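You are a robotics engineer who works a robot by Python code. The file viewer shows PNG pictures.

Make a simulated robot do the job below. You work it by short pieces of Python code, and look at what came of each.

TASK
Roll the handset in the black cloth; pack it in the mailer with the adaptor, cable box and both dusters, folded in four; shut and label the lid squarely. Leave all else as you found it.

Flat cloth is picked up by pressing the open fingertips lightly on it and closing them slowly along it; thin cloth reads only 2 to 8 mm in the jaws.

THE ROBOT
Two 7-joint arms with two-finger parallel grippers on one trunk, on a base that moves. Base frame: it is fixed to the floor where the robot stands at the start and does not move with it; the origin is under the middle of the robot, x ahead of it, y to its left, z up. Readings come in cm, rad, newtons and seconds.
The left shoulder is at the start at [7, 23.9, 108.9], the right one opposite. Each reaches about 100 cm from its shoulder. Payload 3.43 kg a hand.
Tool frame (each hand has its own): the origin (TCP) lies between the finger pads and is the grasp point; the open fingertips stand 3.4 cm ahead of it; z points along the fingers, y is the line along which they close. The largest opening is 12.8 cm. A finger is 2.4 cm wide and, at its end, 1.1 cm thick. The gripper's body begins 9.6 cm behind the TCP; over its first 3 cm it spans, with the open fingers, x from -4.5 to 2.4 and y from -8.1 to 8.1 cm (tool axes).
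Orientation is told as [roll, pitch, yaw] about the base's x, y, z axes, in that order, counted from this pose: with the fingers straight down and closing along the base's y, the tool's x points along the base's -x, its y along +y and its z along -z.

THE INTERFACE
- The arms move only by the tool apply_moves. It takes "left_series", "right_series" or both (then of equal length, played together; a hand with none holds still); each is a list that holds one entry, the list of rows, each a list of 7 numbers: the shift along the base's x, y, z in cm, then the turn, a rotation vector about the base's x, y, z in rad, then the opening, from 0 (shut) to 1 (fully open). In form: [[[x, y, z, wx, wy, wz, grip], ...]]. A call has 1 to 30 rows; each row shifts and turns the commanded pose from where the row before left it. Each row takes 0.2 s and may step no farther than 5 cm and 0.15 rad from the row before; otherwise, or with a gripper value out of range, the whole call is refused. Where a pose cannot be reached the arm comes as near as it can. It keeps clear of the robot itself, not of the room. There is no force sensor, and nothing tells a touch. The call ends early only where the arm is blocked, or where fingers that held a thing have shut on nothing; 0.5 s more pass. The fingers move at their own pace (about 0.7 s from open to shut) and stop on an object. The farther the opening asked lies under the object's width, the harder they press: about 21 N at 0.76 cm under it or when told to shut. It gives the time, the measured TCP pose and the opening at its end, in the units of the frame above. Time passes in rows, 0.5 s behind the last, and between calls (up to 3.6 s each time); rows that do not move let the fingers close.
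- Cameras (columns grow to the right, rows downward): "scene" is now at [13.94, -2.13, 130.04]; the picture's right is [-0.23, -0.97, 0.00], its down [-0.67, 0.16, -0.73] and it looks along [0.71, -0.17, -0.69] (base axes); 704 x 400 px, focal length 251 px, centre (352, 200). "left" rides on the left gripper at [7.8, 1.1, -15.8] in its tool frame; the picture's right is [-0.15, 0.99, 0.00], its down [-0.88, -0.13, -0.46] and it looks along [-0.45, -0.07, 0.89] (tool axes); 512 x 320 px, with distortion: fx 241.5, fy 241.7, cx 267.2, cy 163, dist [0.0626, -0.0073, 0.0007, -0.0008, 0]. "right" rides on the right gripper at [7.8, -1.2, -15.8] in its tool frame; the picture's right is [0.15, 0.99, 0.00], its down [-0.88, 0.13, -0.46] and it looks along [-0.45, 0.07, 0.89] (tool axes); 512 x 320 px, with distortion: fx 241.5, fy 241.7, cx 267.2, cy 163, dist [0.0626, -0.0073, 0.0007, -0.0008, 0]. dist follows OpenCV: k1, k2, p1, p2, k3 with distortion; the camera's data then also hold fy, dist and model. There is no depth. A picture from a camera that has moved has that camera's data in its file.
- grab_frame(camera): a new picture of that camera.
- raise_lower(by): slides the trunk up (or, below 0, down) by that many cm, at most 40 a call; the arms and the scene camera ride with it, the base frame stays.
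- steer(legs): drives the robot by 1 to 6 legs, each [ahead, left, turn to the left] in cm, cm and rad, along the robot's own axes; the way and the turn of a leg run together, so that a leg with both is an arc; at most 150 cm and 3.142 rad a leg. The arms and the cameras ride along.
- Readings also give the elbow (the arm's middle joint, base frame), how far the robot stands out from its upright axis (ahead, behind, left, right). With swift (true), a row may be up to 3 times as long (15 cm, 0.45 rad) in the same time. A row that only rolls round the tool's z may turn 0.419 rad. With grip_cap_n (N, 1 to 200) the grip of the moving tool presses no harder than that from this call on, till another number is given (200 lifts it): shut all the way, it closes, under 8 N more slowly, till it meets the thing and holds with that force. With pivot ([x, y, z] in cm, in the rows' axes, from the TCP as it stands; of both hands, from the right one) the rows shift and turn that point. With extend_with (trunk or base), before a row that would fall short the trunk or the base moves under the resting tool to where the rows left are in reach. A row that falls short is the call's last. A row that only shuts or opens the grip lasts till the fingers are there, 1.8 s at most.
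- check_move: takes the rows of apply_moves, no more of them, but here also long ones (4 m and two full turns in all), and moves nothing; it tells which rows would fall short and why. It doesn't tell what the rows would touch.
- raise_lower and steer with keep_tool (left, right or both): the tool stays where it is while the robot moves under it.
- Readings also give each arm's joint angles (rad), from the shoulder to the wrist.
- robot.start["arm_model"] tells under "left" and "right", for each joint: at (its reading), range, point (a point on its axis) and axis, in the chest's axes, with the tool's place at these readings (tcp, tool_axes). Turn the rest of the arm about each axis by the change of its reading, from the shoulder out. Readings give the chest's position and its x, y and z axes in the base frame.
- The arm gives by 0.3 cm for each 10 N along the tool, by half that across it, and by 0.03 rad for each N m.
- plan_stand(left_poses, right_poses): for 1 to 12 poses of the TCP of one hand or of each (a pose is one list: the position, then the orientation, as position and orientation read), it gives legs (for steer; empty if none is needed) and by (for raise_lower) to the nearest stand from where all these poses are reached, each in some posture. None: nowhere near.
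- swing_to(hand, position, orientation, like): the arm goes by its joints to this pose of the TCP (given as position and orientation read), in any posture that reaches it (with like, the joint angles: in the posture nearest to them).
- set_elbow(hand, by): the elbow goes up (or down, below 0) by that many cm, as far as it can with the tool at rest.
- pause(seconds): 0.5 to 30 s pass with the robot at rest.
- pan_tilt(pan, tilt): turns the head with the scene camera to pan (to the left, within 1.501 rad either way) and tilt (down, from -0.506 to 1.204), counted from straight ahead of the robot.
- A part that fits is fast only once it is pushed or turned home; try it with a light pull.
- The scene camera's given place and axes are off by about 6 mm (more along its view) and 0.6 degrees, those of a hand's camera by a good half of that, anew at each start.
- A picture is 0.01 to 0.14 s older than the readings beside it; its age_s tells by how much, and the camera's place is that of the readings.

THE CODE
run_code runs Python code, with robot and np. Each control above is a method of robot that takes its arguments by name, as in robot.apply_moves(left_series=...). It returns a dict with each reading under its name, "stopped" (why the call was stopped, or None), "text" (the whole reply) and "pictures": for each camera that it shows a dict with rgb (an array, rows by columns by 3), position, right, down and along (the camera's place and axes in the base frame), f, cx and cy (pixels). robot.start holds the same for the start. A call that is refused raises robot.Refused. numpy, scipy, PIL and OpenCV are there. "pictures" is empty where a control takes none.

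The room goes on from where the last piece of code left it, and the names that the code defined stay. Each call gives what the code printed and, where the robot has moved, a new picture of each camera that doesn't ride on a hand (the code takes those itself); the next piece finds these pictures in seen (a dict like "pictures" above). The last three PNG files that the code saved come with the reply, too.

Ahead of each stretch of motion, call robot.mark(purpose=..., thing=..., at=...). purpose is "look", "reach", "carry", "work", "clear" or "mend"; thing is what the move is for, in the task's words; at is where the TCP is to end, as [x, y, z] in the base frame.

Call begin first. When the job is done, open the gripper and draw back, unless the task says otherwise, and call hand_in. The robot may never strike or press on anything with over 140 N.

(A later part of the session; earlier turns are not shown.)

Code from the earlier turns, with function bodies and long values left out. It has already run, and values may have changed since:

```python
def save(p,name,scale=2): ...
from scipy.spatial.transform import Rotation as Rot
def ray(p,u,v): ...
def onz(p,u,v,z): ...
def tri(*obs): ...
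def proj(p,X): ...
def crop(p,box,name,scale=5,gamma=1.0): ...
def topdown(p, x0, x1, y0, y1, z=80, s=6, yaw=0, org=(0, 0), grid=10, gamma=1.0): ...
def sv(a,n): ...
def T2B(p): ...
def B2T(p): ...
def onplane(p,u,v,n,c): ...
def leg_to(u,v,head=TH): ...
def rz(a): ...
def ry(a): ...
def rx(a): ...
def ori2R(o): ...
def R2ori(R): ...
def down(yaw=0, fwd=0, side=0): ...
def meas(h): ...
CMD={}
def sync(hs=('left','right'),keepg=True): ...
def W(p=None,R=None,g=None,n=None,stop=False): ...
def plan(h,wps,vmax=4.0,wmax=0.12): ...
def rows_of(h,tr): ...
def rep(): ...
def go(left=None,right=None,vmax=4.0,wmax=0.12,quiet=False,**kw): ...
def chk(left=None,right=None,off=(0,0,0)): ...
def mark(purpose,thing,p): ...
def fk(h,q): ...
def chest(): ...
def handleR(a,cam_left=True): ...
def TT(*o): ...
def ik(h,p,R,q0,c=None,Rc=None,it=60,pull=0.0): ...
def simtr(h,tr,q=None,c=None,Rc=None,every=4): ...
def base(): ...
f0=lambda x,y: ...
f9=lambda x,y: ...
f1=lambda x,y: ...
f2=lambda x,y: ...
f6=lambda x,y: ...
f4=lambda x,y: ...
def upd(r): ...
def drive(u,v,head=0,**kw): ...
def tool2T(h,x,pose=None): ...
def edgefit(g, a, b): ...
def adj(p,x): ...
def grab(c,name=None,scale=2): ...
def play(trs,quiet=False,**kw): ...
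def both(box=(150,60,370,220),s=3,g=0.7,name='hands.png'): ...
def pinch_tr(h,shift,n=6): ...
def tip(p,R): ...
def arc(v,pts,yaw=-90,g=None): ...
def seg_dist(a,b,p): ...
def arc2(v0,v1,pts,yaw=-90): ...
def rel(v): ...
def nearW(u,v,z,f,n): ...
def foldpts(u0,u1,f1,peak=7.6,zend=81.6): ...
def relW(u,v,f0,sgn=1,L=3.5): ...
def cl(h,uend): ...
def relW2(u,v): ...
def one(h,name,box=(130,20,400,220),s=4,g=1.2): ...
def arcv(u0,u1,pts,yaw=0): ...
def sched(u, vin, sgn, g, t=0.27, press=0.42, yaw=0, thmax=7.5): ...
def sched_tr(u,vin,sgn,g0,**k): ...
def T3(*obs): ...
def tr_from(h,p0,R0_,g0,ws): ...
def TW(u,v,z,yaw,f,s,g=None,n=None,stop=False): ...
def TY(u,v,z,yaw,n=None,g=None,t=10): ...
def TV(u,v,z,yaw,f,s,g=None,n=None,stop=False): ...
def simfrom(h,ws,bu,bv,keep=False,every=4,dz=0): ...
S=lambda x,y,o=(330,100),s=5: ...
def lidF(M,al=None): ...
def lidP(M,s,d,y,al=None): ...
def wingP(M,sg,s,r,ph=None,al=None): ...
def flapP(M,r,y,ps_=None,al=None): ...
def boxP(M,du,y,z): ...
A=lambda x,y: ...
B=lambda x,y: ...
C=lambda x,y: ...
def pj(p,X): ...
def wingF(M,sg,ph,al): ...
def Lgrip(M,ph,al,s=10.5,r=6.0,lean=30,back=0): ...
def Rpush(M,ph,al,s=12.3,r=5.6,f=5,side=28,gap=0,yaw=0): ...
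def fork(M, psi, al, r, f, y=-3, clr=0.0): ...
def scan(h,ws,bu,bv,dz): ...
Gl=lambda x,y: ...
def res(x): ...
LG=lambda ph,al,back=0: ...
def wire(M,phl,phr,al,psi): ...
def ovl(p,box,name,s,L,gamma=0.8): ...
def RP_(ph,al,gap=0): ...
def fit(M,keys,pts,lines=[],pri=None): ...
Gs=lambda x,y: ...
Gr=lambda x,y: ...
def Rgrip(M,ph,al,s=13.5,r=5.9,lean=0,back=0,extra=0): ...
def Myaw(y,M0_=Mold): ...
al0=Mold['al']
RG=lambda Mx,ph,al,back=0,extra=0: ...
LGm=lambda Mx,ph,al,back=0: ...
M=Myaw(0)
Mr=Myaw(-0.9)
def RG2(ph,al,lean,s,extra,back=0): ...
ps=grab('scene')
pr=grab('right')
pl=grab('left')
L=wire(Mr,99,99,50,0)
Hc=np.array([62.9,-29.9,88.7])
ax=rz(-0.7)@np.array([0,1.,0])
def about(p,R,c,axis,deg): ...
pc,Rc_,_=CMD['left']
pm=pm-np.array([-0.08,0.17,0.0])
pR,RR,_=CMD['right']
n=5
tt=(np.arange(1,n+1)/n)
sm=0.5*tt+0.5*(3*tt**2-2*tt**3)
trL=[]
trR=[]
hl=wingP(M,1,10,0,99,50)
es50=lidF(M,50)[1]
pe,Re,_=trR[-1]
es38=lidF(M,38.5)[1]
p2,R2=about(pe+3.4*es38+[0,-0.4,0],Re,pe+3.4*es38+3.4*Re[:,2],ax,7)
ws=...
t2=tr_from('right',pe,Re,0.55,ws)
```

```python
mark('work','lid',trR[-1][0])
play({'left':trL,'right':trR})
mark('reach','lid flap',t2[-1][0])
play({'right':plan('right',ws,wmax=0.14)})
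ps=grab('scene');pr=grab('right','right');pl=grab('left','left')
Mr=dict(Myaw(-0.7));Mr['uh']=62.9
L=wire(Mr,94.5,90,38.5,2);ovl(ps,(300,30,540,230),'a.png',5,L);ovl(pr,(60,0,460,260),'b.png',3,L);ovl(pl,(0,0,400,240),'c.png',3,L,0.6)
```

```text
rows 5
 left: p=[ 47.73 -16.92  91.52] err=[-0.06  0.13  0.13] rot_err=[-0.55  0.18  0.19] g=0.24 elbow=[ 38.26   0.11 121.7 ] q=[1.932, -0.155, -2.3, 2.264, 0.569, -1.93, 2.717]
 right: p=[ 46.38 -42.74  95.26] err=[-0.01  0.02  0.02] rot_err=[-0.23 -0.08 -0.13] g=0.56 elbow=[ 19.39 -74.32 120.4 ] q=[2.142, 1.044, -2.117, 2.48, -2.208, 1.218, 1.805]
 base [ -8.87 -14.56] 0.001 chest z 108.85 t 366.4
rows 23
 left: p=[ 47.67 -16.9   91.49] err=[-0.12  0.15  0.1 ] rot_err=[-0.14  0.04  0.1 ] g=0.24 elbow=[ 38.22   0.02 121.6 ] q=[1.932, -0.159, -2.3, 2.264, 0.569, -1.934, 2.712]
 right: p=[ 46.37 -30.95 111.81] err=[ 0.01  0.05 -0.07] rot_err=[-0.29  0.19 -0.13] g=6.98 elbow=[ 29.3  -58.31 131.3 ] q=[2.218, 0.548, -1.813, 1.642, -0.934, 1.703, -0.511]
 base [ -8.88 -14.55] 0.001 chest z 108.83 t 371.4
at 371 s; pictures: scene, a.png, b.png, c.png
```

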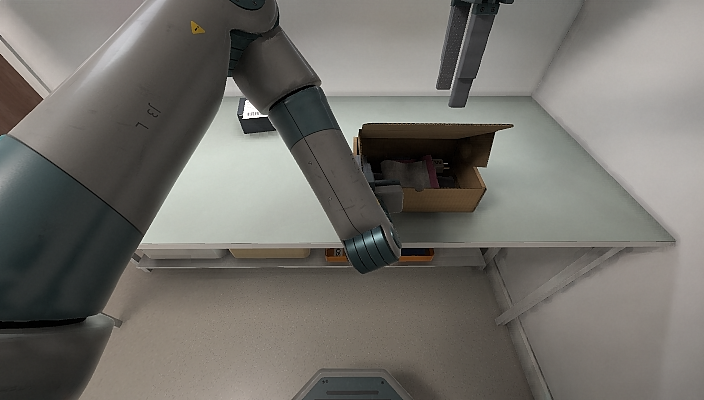

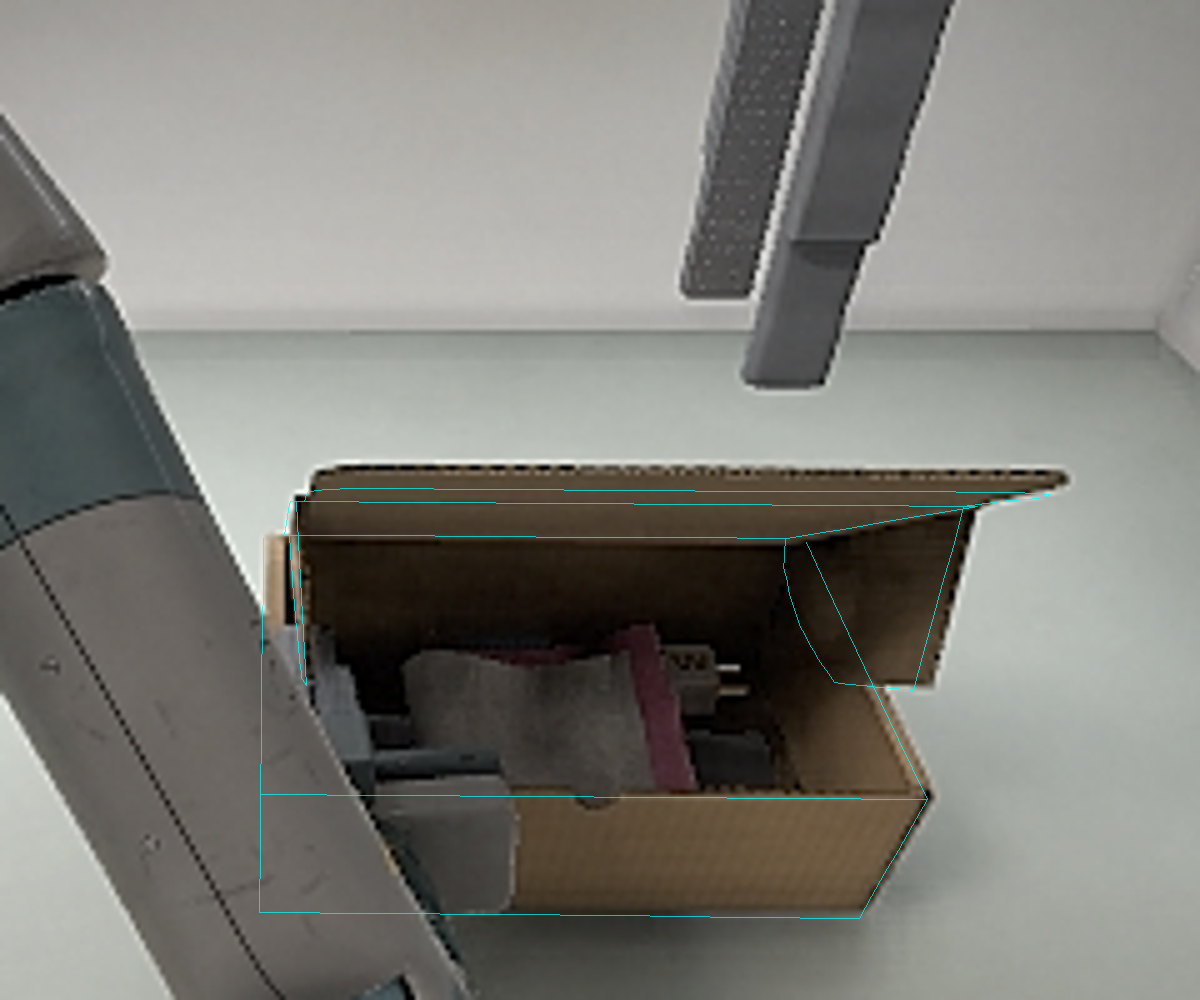

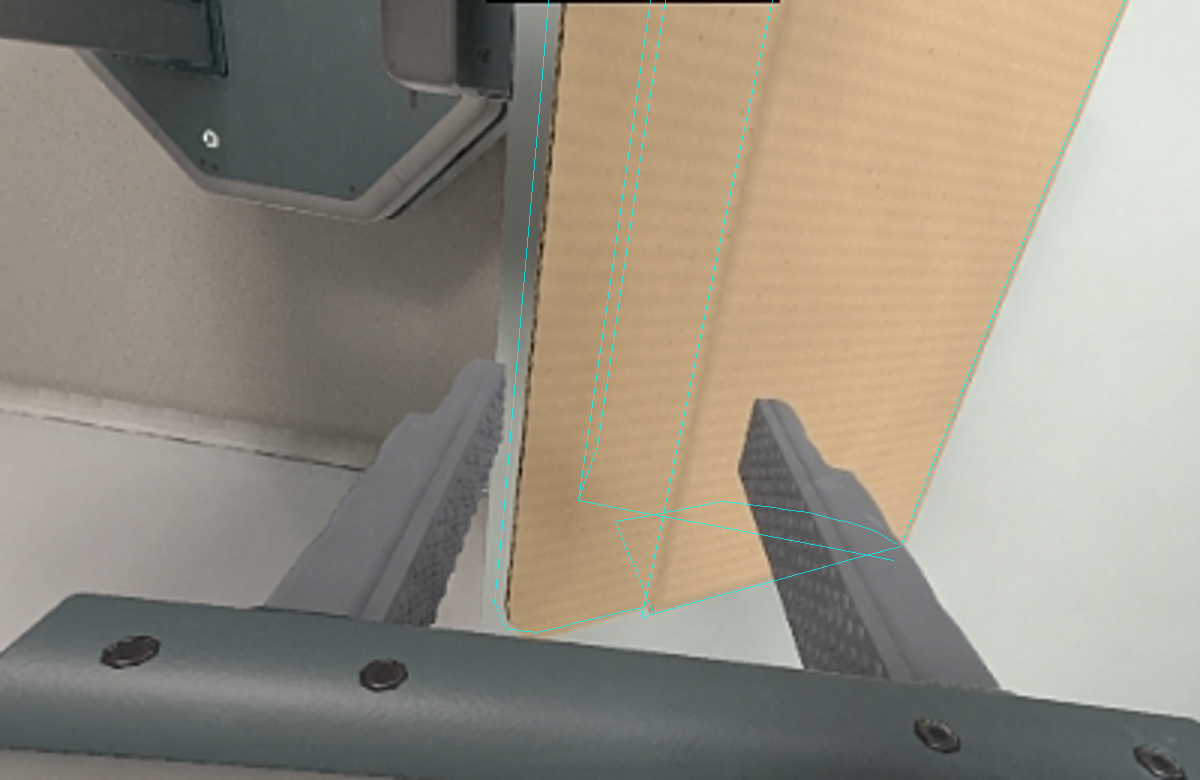

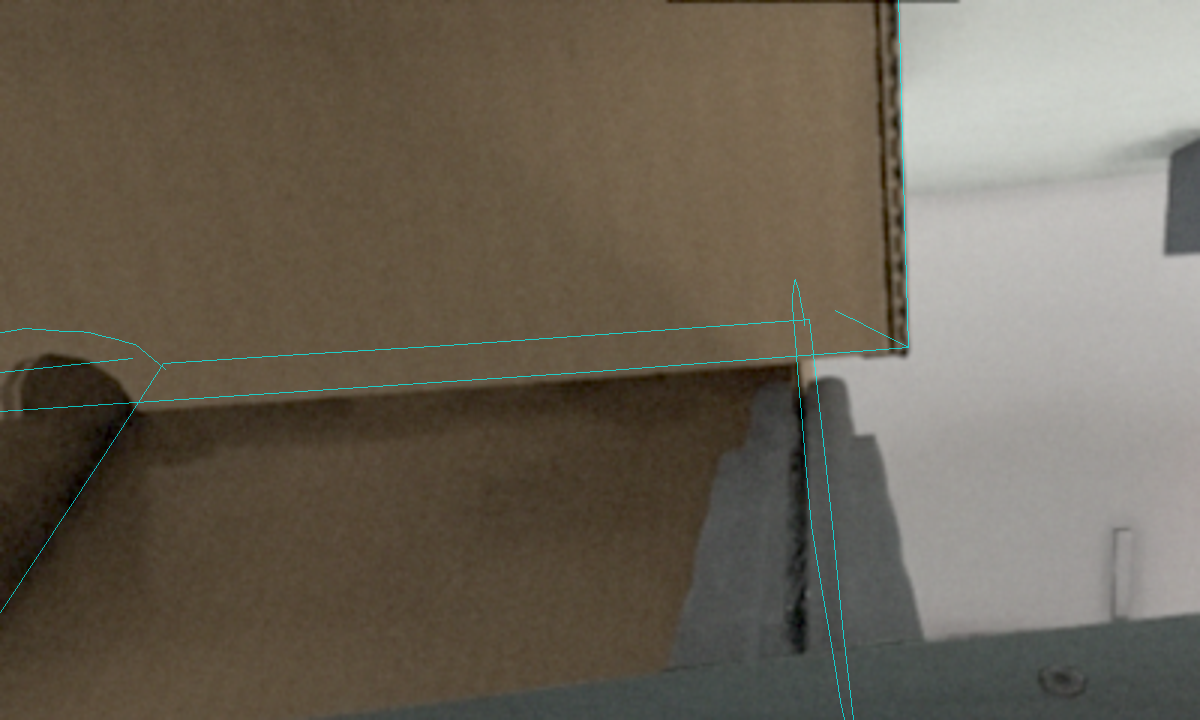

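```python
Gs=lambda x,y:(ps,300+x/5,30+y/5);Gr=lambda x,y:(pr,60+x/3,y/3);Gl=lambda x,y:(pl,x/3,y/3)
Mr['al']=39;Mr['ps']=0;Mr['pr']=90
pts=[(lambda M:lidP(M,M['L'],0,M['wp']),[Gs(294,497)]),(lambda M:lidP(M,M['L'],0,-M['wp']),[Gs(977,511),Gr(652,615)]),
(lambda M:wingP(M,-1,M['s1'],M['D']),[Gs(937,686)]),(lambda M:boxP(M,M['B'],-M['wo'],80),[Gs(863,910)]),(lambda M:boxP(M,M['B'],-M['wo'],M['zt']),[Gs(935,795)]),
(lambda M:boxP(M,M['B'],M['wo'],M['zt']),[Gl(908,355)])]
lines=[(lambda M:(flapP(M,M['Lf'],10),flapP(M,M['Lf'],-10)),[Gs(400,469),Gs(1000,474),Gr(565,10),Gr(512,590)]),
(lambda M:(lidP(M,M['L'],-.15,10),lidP(M,M['L'],-.15,-10)),[Gr(783,20),Gr(655,600)]),(lambda M:(lidP(M,0,-.15,10),lidP(M,0,-.15,-10)),[Gr(1127,5),Gr(905,540)]),
(lambda M:(boxP(M,M['B'],10,M['zt']),boxP(M,M['B'],-10,M['zt'])),[Gl(200,406),Gl(700,371)])]
M=fit(Mr,['uh','vc','yaw','al','ps','pr','B','zt'],pts,lines)
print('apex',lidP(M,M['L'],0,0),'flap tip',flapP(M,M['Lf'],0))
sched_=[(0,5.6,-8),(12,5.6,-8),(28,5.5,-6),(45,5.3,-3),(62,4.9,1),(78,4.4,6),(92,3.9,11),(102,3.6,14),(108,3.4,16)]
for psi,r,f in sched_:
    p,R,w=fork(M,psi,M['al'],r,f,y=1,clr=0.15);print(psi,p+3.4*R[:,2],round(w,2))
```

```text
{'uh': 63.2, 'vc': -29.85, 'yaw': -0.51, 'al': 38.5, 'ps': -1.72, 'pr': 81.24, 'B': 19.71, 'zt': 88.61} [-0.8  0.  -0.5 -2.1 -1.1  1.1 -0.1 -0.6 -0.9  1.3 -1.4  0.1 -0.4  0.1 -0.   0.3  0.1 -0.6 -1.2 -0.1  1.3  1.7 -0.2  0.3]
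apex [ 48.52 -29.72 100.4 ] flap tip [ 42.89 -29.67 105.16]
0 [ 44.93 -28.69 103.9 ] -0.8
12 [ 45.42 -28.7  102.77] 1.5
28 [ 46.24 -28.7  101.22] 4.02
45 [ 46.64 -28.71  99.77] 6.79
62 [ 47.56 -28.71  98.64] 7.16
78 [ 48.29 -28.72  98.05] 6.52
92 [ 48.8  -28.73  97.88] 5.53
102 [ 49.15 -28.73  97.83] 4.86
108 [ 49.31 -28.73  97.87] 4.4
at 371 s; pictures: none, as the robot has not moved
```

```python
def forkW(M,psi,al,r,f,y=1,clr=0.15,wmin=0,n=None):
    p,R,w=fork(M,psi,al,r,f,y=y,clr=clr)
    if w<wmin: p=p+R[:,1]*np.sign(R[0,1])*(wmin-w)/2;w=wmin
    return W(p,R,w,n)
ws=[forkW(M,-3,M['al'],5.6,-8,wmin=7.1,n=3),forkW(M,14,M['al'],5.6,-8,wmin=7.1,n=2),forkW(M,32,M['al'],5.5,-6,wmin=7.1,n=2),forkW(M,52,M['al'],5.2,-2,wmin=7.1,n=3)]
mark('work','lid flap',ws[-1]['p'])
go(right=ws)
ps=grab('scene');pr=grab('right');pl=grab('left')
L=wire(M,94.5,88,M['al'],52);ovl(ps,(300,60,540,230),'a.png',5,L);ovl(pr,(60,0,460,260),'b.png',3,L)
```

```text
rows 10
 left: p=[ 47.58 -16.94  91.26] err=[-0.21  0.11 -0.13] rot_err=[-0.06 -0.79  0.01] g=0.24 elbow=[ 38.29  -0.34 121.2 ] q=[1.923, -0.168, -2.313, 2.264, 0.559, -1.951, 2.721]
 right: p=[ 47.23 -28.7  102.88] err=[0.06 0.01 0.28] rot_err=[ 0.23  0.18 -0.02] g=7.2 elbow=[ 31.37 -58.32 128.1 ] q=[2.121, 0.546, -1.861, 1.791, -1.082, 1.501, -0.407]
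 base [ -8.87 -14.56] 0.001 chest z 108.81 t 374.2
at 374 s; pictures: scene, a.png, b.png
```

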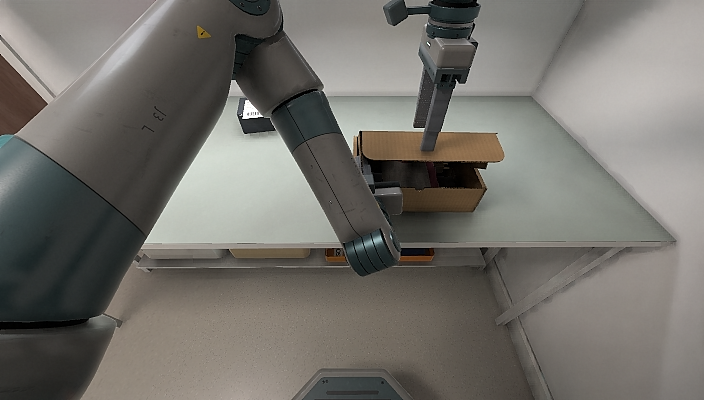

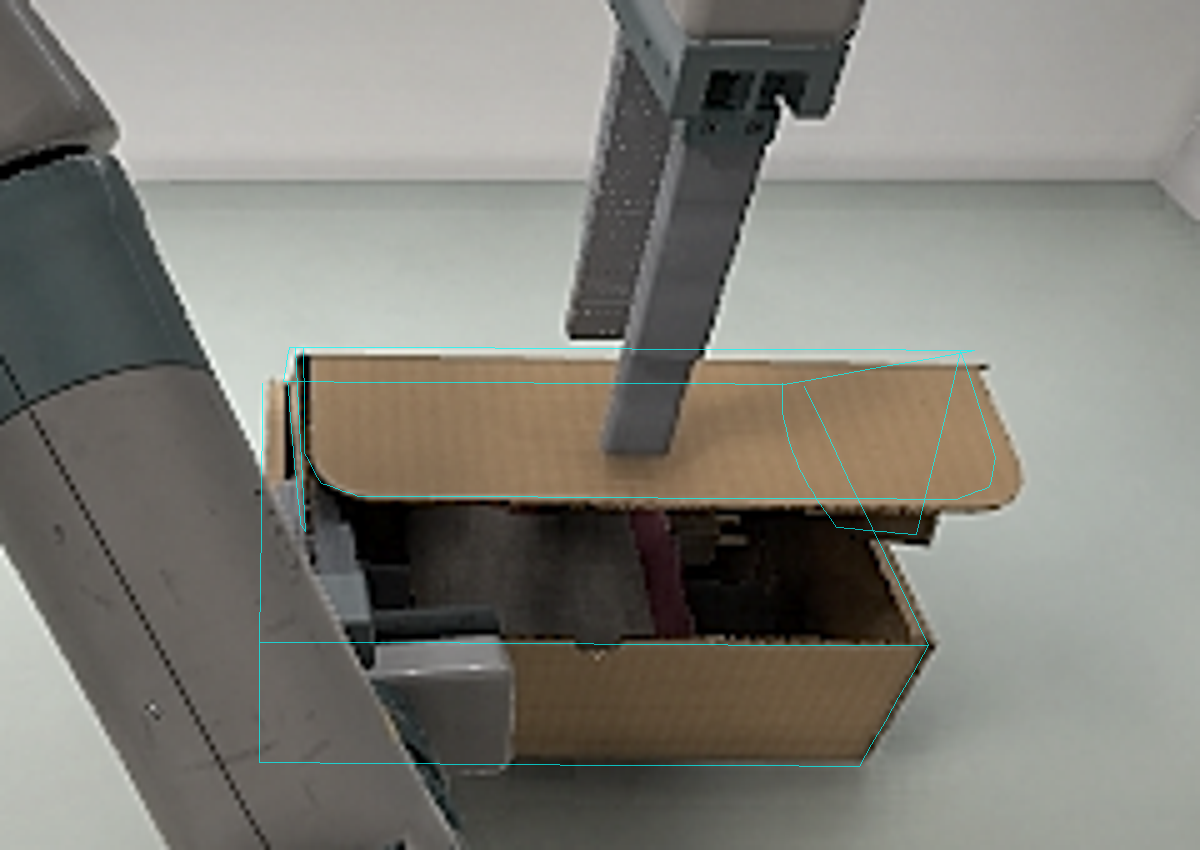

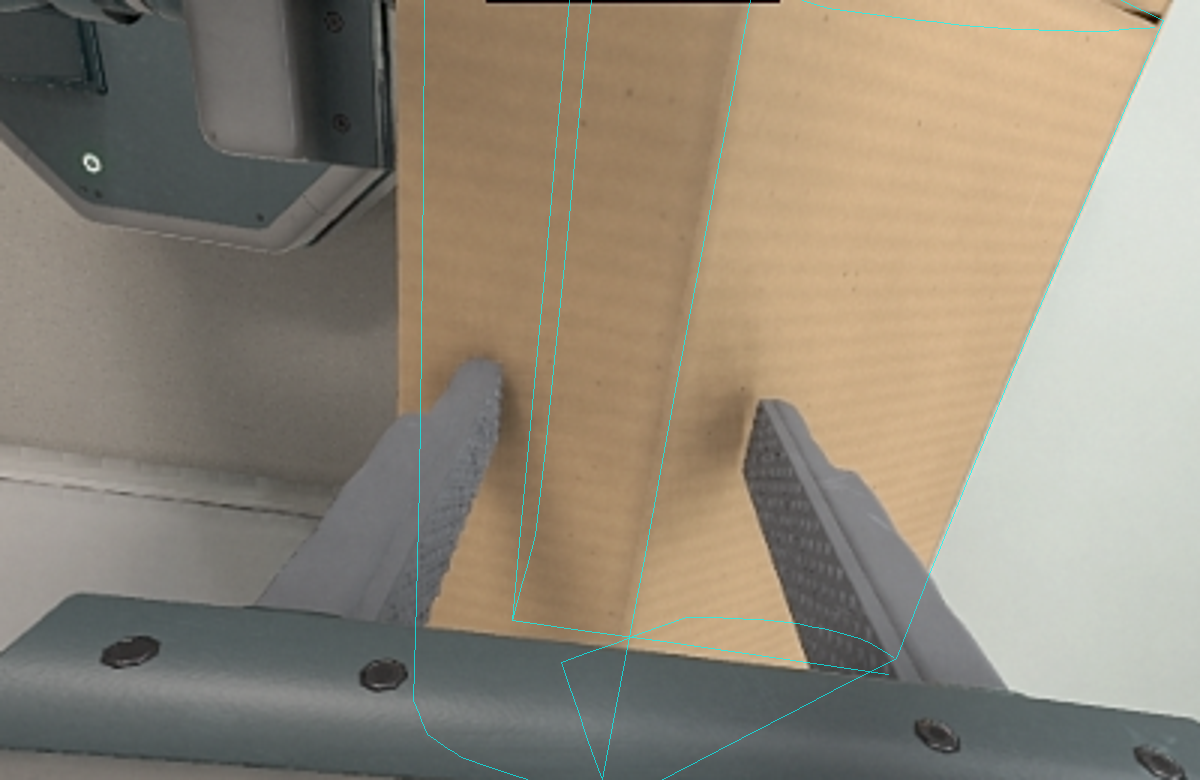

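```python
alm=M['al']-0.7
ws=[forkW(M,68,alm,5.1,2,clr=0.1,n=2),forkW(M,84,alm,4.85,8,clr=0.05,n=2),forkW(M,98,alm,4.65,13,clr=0,n=2),forkW(M,109,alm,4.5,16,clr=0,n=3)]
print([round(w['g'],2) for w in ws])
mark('work','lid flap',ws[-1]['p'])
go(right=ws)
ps=grab('scene');pr=grab('right');pl=grab('left')
L=wire(M,94.5,88,alm,109);ovl(ps,(300,60,540,230),'a.png',5,L);ovl(pr,(60,0,460,260),'b.png',3,L);ovl(pl,(0,0,400,260),'c.png',3,L,0.6)
```

```text
[np.float64(7.69), np.float64(6.99), np.float64(6.16), np.float64(5.52)]
rows 9
 left: p=[ 47.74 -16.89  91.35] err=[-0.05  0.15 -0.04] rot_err=[-0.16  0.27 -0.02] g=0.24 elbow=[ 38.26   0.11 121.5 ] q=[1.929, -0.157, -2.304, 2.262, 0.565, -1.927, 2.71]
 right: p=[ 48.26 -28.62 100.28] err=[-0.25  0.1   0.25] rot_err=[0.   0.59 0.09] g=5.56 elbow=[ 30.07 -59.83 128.6 ] q=[2.155, 0.586, -1.918, 2.023, -1.407, 1.311, -0.194]
 base [ -8.88 -14.55] 0.001 chest z 108.84 t 376.6
at 377 s; pictures: scene, a.png, b.png, c.png
```

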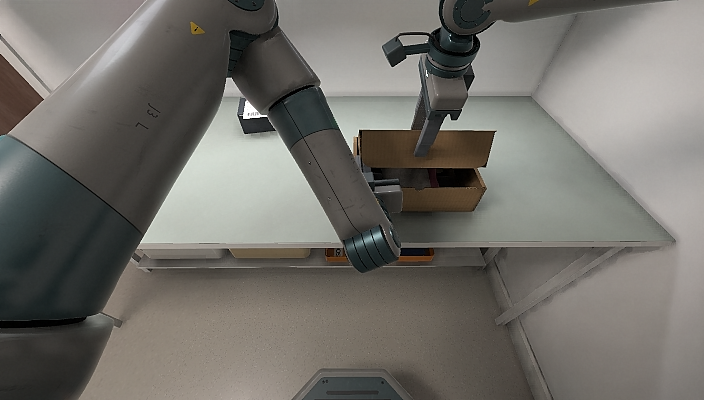

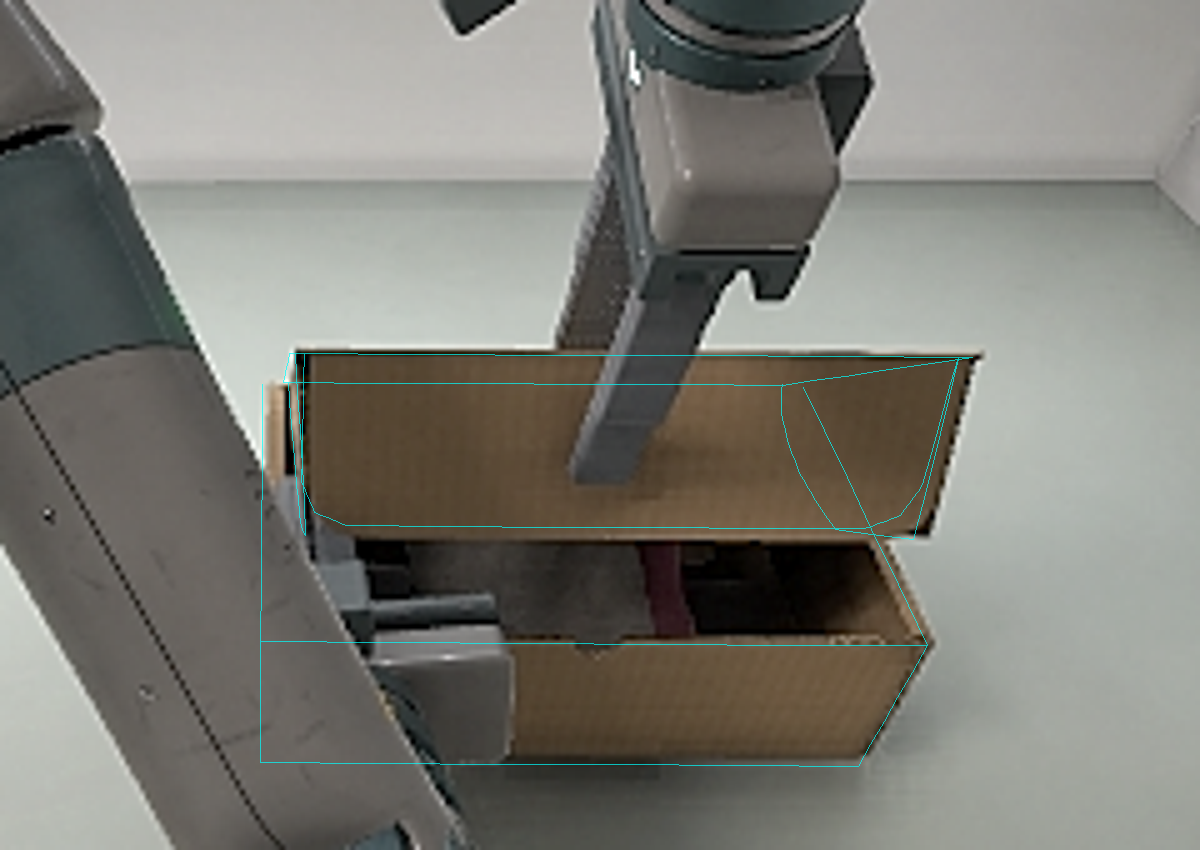

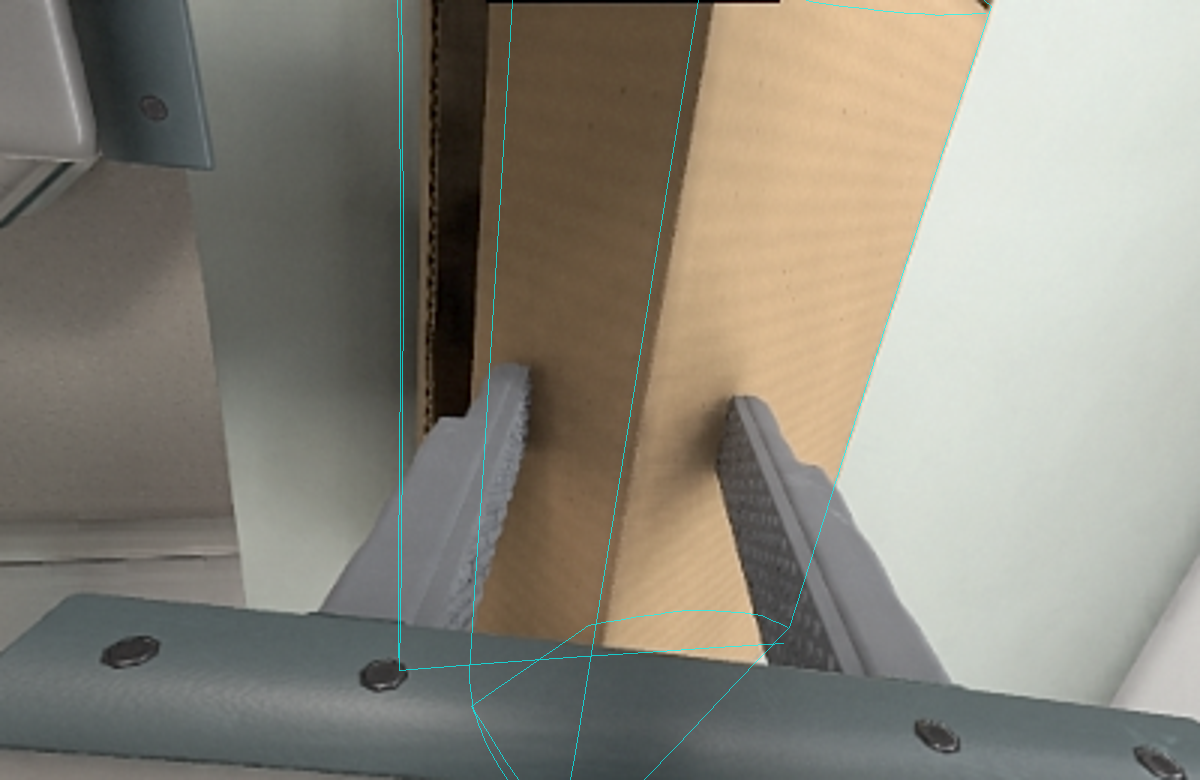

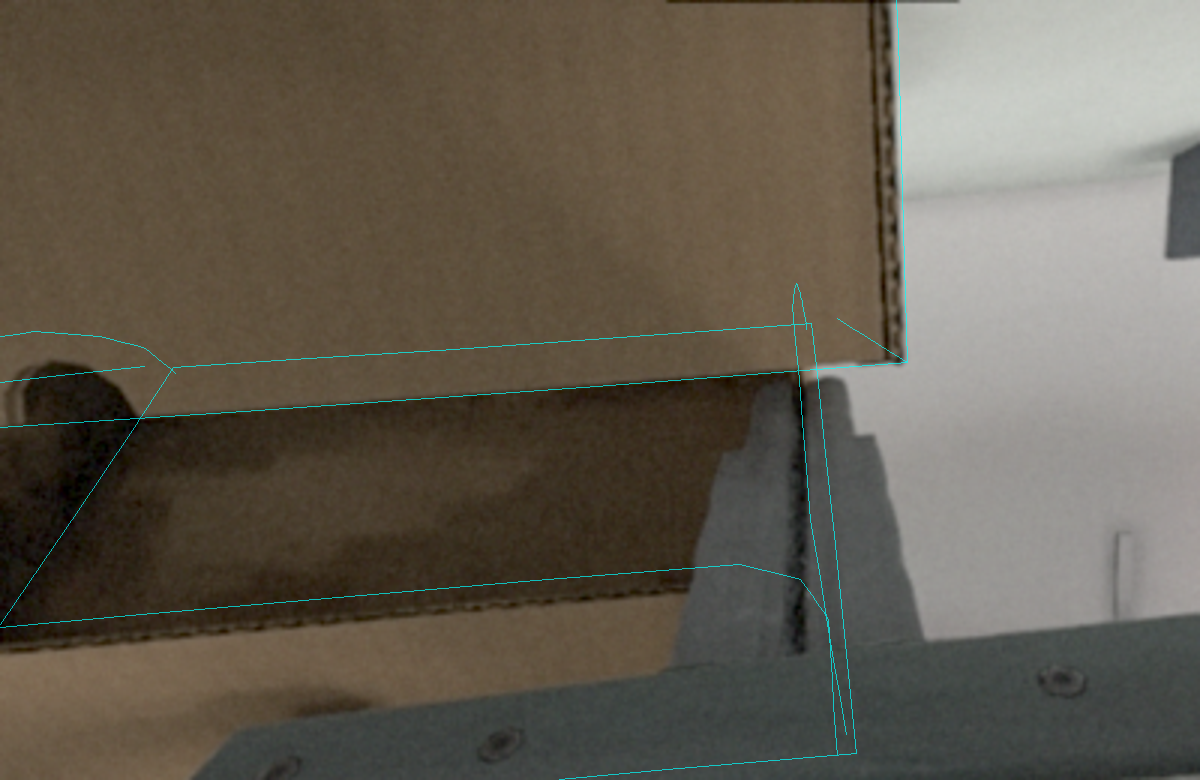

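```python
Gs=lambda x,y:(ps,300+x/5,60+y/5)
M['ps']=104
pts=[(lambda M:lidP(M,M['L'],0,M['wp']),[Gs(296,351)]),(lambda M:lidP(M,M['L'],0,-M['wp']),[Gs(982,355)]),
(lambda M:boxP(M,M['B'],-M['wo'],80),[Gs(863,759)]),(lambda M:boxP(M,M['B'],-M['wo'],M['zt']),[Gs(935,644)]),(lambda M:boxP(M,M['B'],M['wo'],M['zt']),[Gl(905,362)])]
lines=[(lambda M:(flapP(M,M['Lf'],10),flapP(M,M['Lf'],-10)),[Gs(400,540),Gs(850,540),Gr(492,10),Gr(474,400),Gl(10,650),Gl(680,588)]),
(lambda M:(lidP(M,M['L']+.1,-.15,10),lidP(M,M['L']+.1,-.15,-10)),[Gr(712,10),Gr(607,640)]),(lambda M:(lidP(M,0,-.15,10),lidP(M,0,-.15,-10)),[Gr(985,20),Gr(840,450)]),
(lambda M:(boxP(M,M['B'],10,M['zt']),boxP(M,M['B'],-10,M['zt'])),[Gl(200,415),Gl(700,377),Gr(428,10),Gr(424,410)])]
M2=fit(M,['uh','vc','yaw','al','ps','B','zt','Lf','L'],pts,lines)
print('apex',lidP(M2,M2['L'],0,0),'tip',flapP(M2,M2['Lf'],0),'wall outer',boxP(M2,M2['B'],0,M2['zt']))
for psi in (M2['ps'],M2['ps']+4):
  for al in (26,24,23,22,20,17,15): print(round(psi),al,flapP(M2,M2['Lf'],0,psi,al)[[0,2]],lidP(M2,M2['L'],0,0,al)[[0,2]])
pm,Rm,_=meas('right');t=pm+3.4*Rm[:,2];print('tips',t-2.78*Rm[:,1]*np.sign(Rm[0,1]),t+2.78*Rm[:,1]*np.sign(Rm[0,1]))
```

```text
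{'uh': 62.84, 'vc': -30.05, 'yaw': -1.04, 'al': 38.98, 'ps': 104.71, 'B': 18.72, 'zt': 88.68, 'Lf': 7.47, 'L': 18.45} [-1.  -0.7 -1.4 -0.1 -1.6 -0.2 -2.1 -1.5 -1.7  0.1  2.3  1.3  0.2 -1.8 -0.4  0.   0.5 -2.3 -0.5  0.7 -0.7  0.5  0.  -2. ]
apex [ 48.5  -29.79 100.33] tip [ 45.43 -29.73  93.51] wall outer [ 44.13 -29.71  88.68]
105 26 [44.8  89.48] [46.26 96.81]
105 24 [44.78 88.85] [45.99 96.22]
105 23 [44.78 88.53] [45.86 95.93]
105 22 [44.79 88.22] [45.74 95.63]
105 20 [44.82 87.59] [45.51 95.03]
105 17 [44.9  86.65] [45.2  94.11]
105 15 [44.98 86.02] [45.02 93.49]
109 26 [45.31 89.39] [46.26 96.81]
109 24 [45.3  88.78] [45.99 96.22]
109 23 [45.3  88.48] [45.86 95.93]
109 22 [45.31 88.17] [45.74 95.63]
109 20 [45.34 87.56] [45.51 95.03]
109 17 [45.42 86.64] [45.2  94.11]
109 15 [45.51 86.04] [45.02 93.49]
tips [ 46.49 -28.61  96.26] [ 51.85 -28.65  97.74]
at 377 s; pictures: none, as the robot has not moved
```

```python
p,R,g=CMD['right'];ey=R[:,1]*np.sign(R[0,1])
wsR=[W(p+ey*0.28+[0,0,0.15],R,g-0.56,3)]
pl0,Rl0,_=CMD['left']
def Lp(u,v,z,head,yaw,f,g=None,n=None):
    R=rz(head)@down(yaw,f,0);return W(tip([u,v,z],R),R,g,n)
print(Rot.from_matrix(Rl0@(rz(0)@down(0,78,0)).T).as_rotvec(degrees=True))
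wsL=[W(None,None,None,2),W(pl0+[0,0.1,-0.3],Rl0,1.5,3),W(pl0+[-4.2,0.3,-0.45],rz(-3)@Rl0,1.5,3),Lp(44.3,-12.5,92,-15,-8,73,2,3),Lp(47,-3,96,-25,-35,62,3)]
trL=plan('left',wsL);simtr('left',trL,every=2)
r=robot.check_move(left_series=[rows_of('left',trL)]);print(r['text'])
```

```text
[-3.81 -0.59  2.61]
0 [ 47.79 -17.05  91.39] [ 1.95 -0.18 -2.33  2.25  0.58 -1.9   2.73] 0.0 0.0 el [ 37.81  -0.78 122.2 ] wr [ 24.67 -17.77  96.09]
2 [ 47.79 -17.03  91.33] [ 1.95 -0.18 -2.33  2.25  0.58 -1.9   2.73] 0.0 0.0 el [ 37.83  -0.77 122.13] wr [ 24.67 -17.76  96.02]
4 [ 47.79 -16.95  91.09] [ 1.94 -0.18 -2.33  2.25  0.57 -1.9   2.73] 0.0 0.0 el [ 37.94  -0.7  121.85] wr [ 24.67 -17.67  95.79]
6 [ 45.13 -16.85  90.97] [ 1.93 -0.2  -2.32  2.31  0.58 -1.97  2.77] 0.0 0.0 el [ 37.89  -1.62 121.25] wr [ 22.01 -16.99  95.66]
8 [ 42.5  -15.74  91.32] [ 1.94 -0.19 -2.35  2.43  0.52 -1.99  2.76] 0.0 0.0 el [ 37.74  -1.34 121.96] wr [ 19.54 -13.96  96.42]
10 [ 41.16 -11.66  92.99] [ 1.94  0.09 -2.34  2.51  0.23 -1.89  2.34] 4.1 0.11 el [ 39.    10.7  122.18] wr [22.49 -7.57 99.01]
12 [41.9  -7.81 94.72] [ 1.95  0.41 -2.27  2.51  0.14 -1.65  1.86] 7.4 0.18 el [ 36.35  24.1  121.7 ] wr [ 26.54  -1.85 102.37]
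14 [43.33 -4.   96.52] [ 2.06  0.66 -2.27  2.51  0.21 -1.31  1.51] 7.5 0.16 el [ 30.38  33.4  123.7 ] wr [ 28.81   4.28 106.58]
16 [44.28 -1.73 97.6 ] [ 2.13  0.78 -2.27  2.51  0.3  -1.12  1.28] 5.9 0.12 el [ 26.63  37.4  124.28] wr [ 29.22   7.38 108.95]
left hand would fall short: row 10, 11, 12, 13, 14, 15, 16, 17 (row 10: joint 4, 6 at its end (1 is at the shoulder); short by 1.0 cm and 0.052 rad; the last pose is in reach with the trunk moved by -20.0 cm; with extend_with the robot looks for a place from which the rows are in reach)
at 377 s; pictures: scene
```

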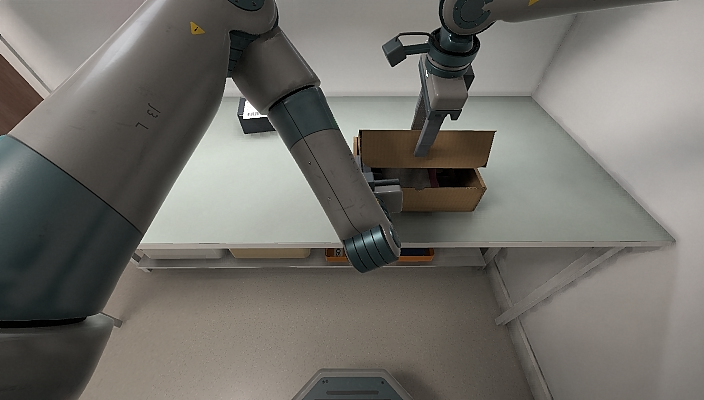

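```python
Rx=Rot.from_rotvec(np.radians([0,3,0])).as_matrix()@Rl0
wsL=[W(None,None,None,2),W(pl0+[0,0.1,-0.3],Rl0,1.5,3),W(tip([46.7,-16.6,90.25],Rx),Rx,1.5,3),Lp(47.6,-12.2,91,0,-3,69,1.8,2),Lp(52.5,-7,92.5,-3,-15,62,2.4,3),Lp(58,-1,94,-8,-40,58,3,4)]
trL=plan('left',wsL);simtr('left',trL,every=2)
r=robot.check_move(left_series=[rows_of('left',trL)]);print(r['text'])
```

```text
0 [ 47.79 -17.05  91.39] [ 1.95 -0.18 -2.33  2.25  0.58 -1.9   2.73] 0.0 0.0 el [ 37.81  -0.78 122.2 ] wr [ 24.67 -17.77  96.09]
2 [ 47.79 -17.03  91.32] [ 1.95 -0.18 -2.33  2.25  0.58 -1.9   2.73] 0.0 0.0 el [ 37.84  -0.77 122.11] wr [ 24.67 -17.76  96.01]
4 [ 47.79 -16.95  91.09] [ 1.94 -0.18 -2.33  2.25  0.57 -1.9   2.73] 0.0 0.0 el [ 37.94  -0.7  121.85] wr [ 24.67 -17.67  95.79]
6 [ 44.54 -16.83  91.1 ] [ 1.94 -0.21 -2.3   2.32  0.64 -1.96  2.79] 0.0 0.0 el [ 37.54  -2.16 121.88] wr [ 21.56 -17.56  96.37]
8 [ 43.73 -14.91  91.51] [ 2.   -0.17 -2.3   2.39  0.67 -1.88  2.76] 0.0 0.0 el [ 37.06  -0.51 124.42] wr [ 21.19 -15.29  98.48]
10 [ 45.77 -10.25  92.87] [ 2.11  0.   -2.36  2.46  0.59 -1.66  2.55] 0.0 0.0 el [ 36.13   7.03 128.91] wr [ 24.09  -9.81 102.18]
12 [49.5  -6.84 94.1 ] [ 2.15  0.22 -2.36  2.42  0.54 -1.44  2.19] 0.0 0.0 el [ 34.88  16.35 130.01] wr [ 28.7   -5.75 105.18]
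14 [52.32 -3.75 94.97] [ 2.15  0.39 -2.35  2.38  0.49 -1.29  1.8 ] 0.0 0.0 el [ 33.28  23.48 129.08] wr [ 31.89  -1.77 106.63]
16 [54.56 -1.25 95.63] [ 2.16  0.51 -2.35  2.33  0.49 -1.15  1.47] 0.0 0.0 el [ 31.39  28.09 128.46] wr [ 34.61   1.4  107.95]
17 [55.14 -0.6  95.8 ] [ 2.17  0.53 -2.36  2.31  0.5  -1.11  1.39] 0.0 0.0 el [ 30.85  28.89 128.57] wr [ 35.33   2.2  108.31]
every row is in reach
at 377 s; pictures: scene
```

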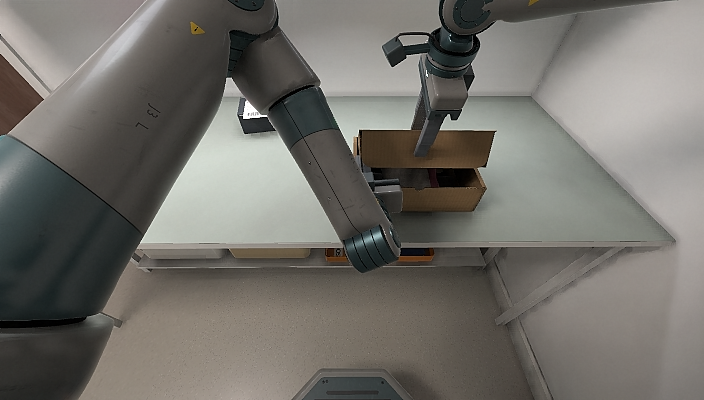

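```python
mark('clear','lid wings',wsL[-1]['p'])
play({'left':trL,'right':plan('right',wsR)})
ps=grab('scene');pr=grab('right');pl=grab('left','left')
L=wire(M2,89,88,M2['al'],112);ovl(ps,(300,60,540,230),'a.png',5,L);ovl(pr,(60,0,460,260),'b.png',3,L)
```

```text
rows 18
 left: p=[55.08 -0.49 95.8 ] err=[-0.07  0.11 -0.  ] rot_err=[-0.16  0.1   0.16] g=3.12 elbow=[ 30.94  30.56 126.7 ] q=[2.126, 0.578, -2.286, 2.325, 0.518, -1.154, 1.323]
 right: p=[ 48.64 -28.66 100.38] err=[-0.15  0.06  0.12] rot_err=[-0.29  0.02 -0.02] g=5.08 elbow=[ 30.2  -59.78 128.6 ] q=[2.154, 0.585, -1.92, 2.018, -1.417, 1.312, -0.192]
 base [ -8.88 -14.55] 0.001 chest z 108.88 t 381.6
at 382 s; pictures: scene, left.png, a.png, b.png
```

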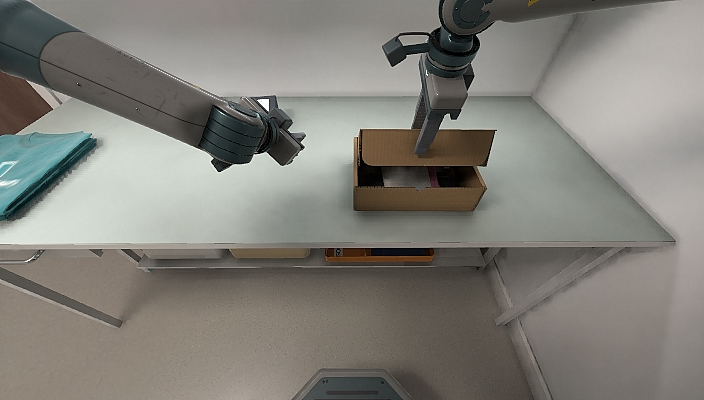

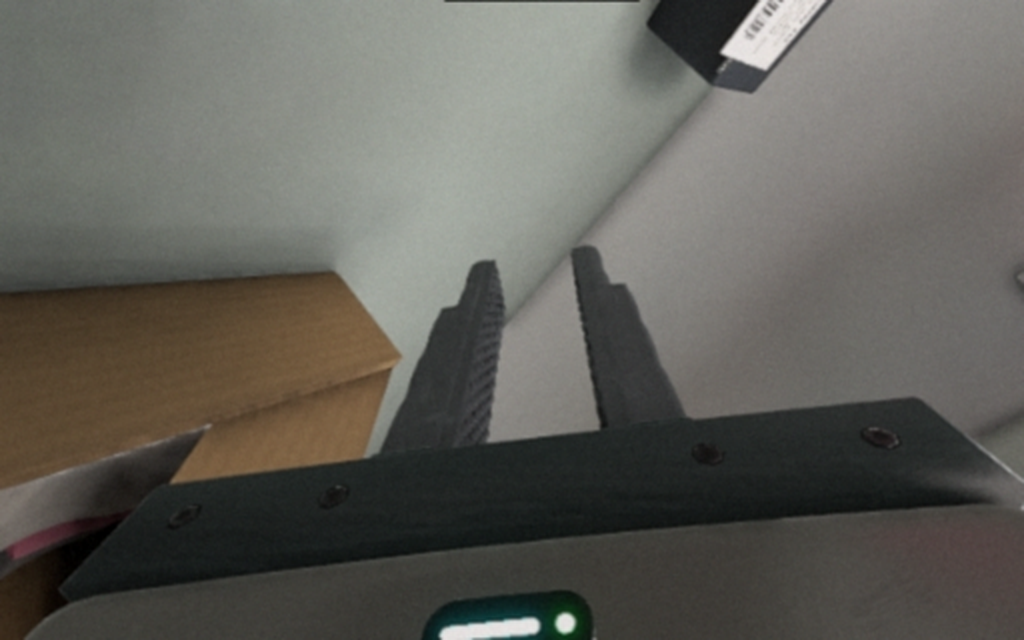

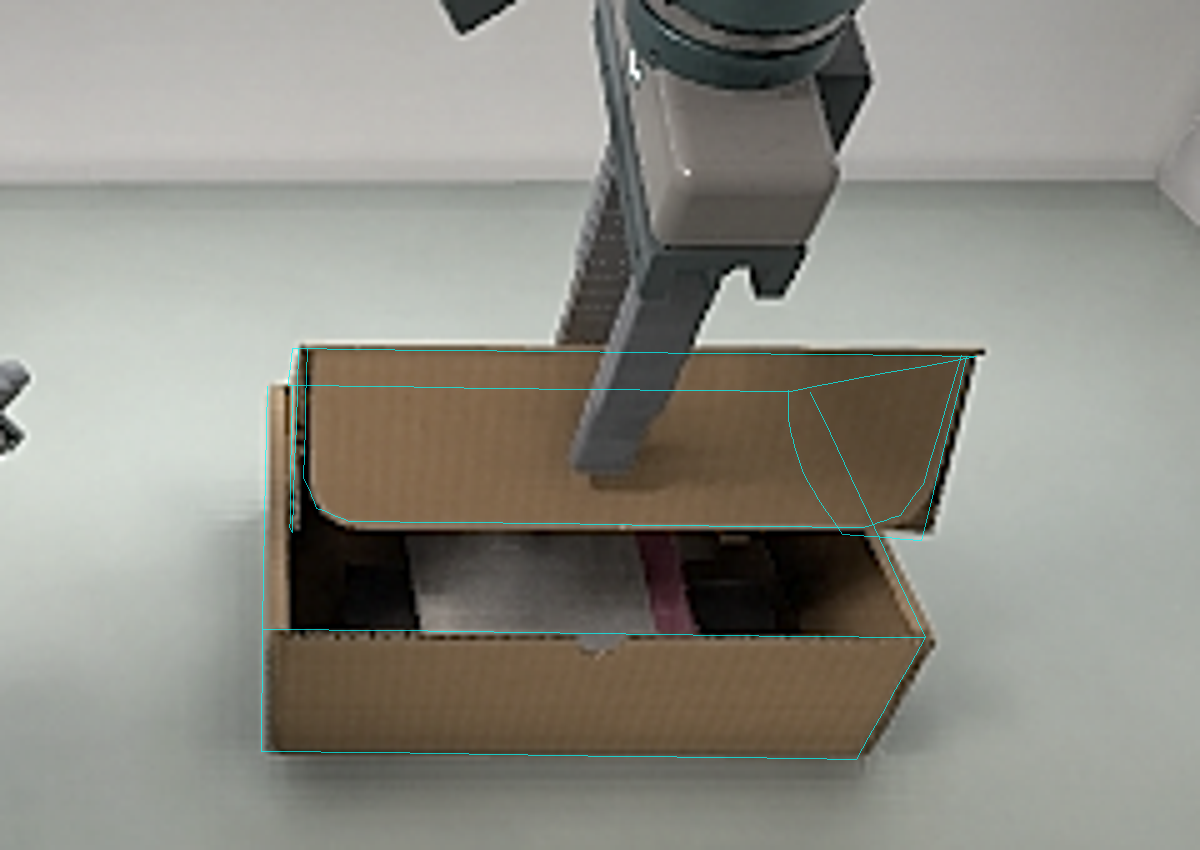

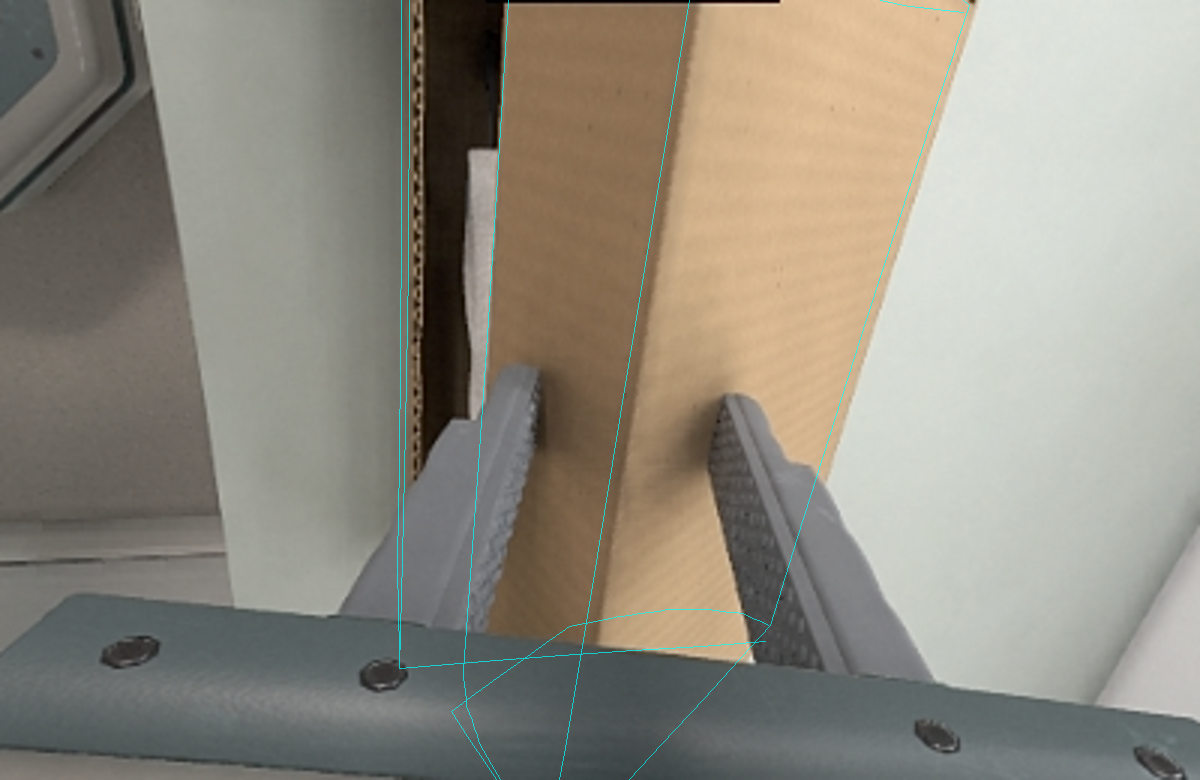

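```python
Hc=np.array([63.0,-29.9,88.7]);ax=rz(-0.7)@np.array([0,1.,0])
p,R,g=CMD['right']
tr=[(*about(p,R,Hc,ax,-a),g) for a in (2.5,6.5,10.5,13,14)]
simtr('right',tr)
mark('work','lid',tr[-1][0])
play({'right':tr})
ps=grab('scene');pr=grab('right')
L=wire(M2,89,88,25,110);ovl(ps,(320,100,520,230),'a.png',6,L);ovl(pr,(60,0,460,260),'b.png',3,L)
```

```text
0 [ 48.29 -28.72  99.63] [ 2.15  0.59 -1.93  2.06 -1.48  1.28 -0.15] 0.0 0.0 el [ 30.08 -60.1  128.27] wr [ 40.82 -28.65 122.  ]
4 [ 46.41 -28.7   96.47] [ 2.13  0.6  -2.    2.29 -1.82  1.25  0.16] 0.0 0.0 el [ 30.29 -60.35 127.63] wr [ 34.62 -28.57 116.91]
rows 5
 left: p=[55.1  -0.48 95.79] err=[-0.04  0.12 -0.01] rot_err=[-0.16  0.1   0.16] g=3.12 elbow=[ 30.94  30.56 126.7 ] q=[2.126, 0.578, -2.285, 2.325, 0.52, -1.154, 1.323]
 right: p=[ 46.26 -28.62  96.51] err=[-0.15  0.07  0.04] rot_err=[-0.12  0.09 -0.13] g=5.04 elbow=[ 30.23 -60.23 128.  ] q=[2.147, 0.593, -1.995, 2.299, -1.81, 1.258, 0.173]
 base [ -8.87 -14.56] 0.001 chest z 108.84 t 383.2
at 383 s; pictures: scene, a.png, b.png
```

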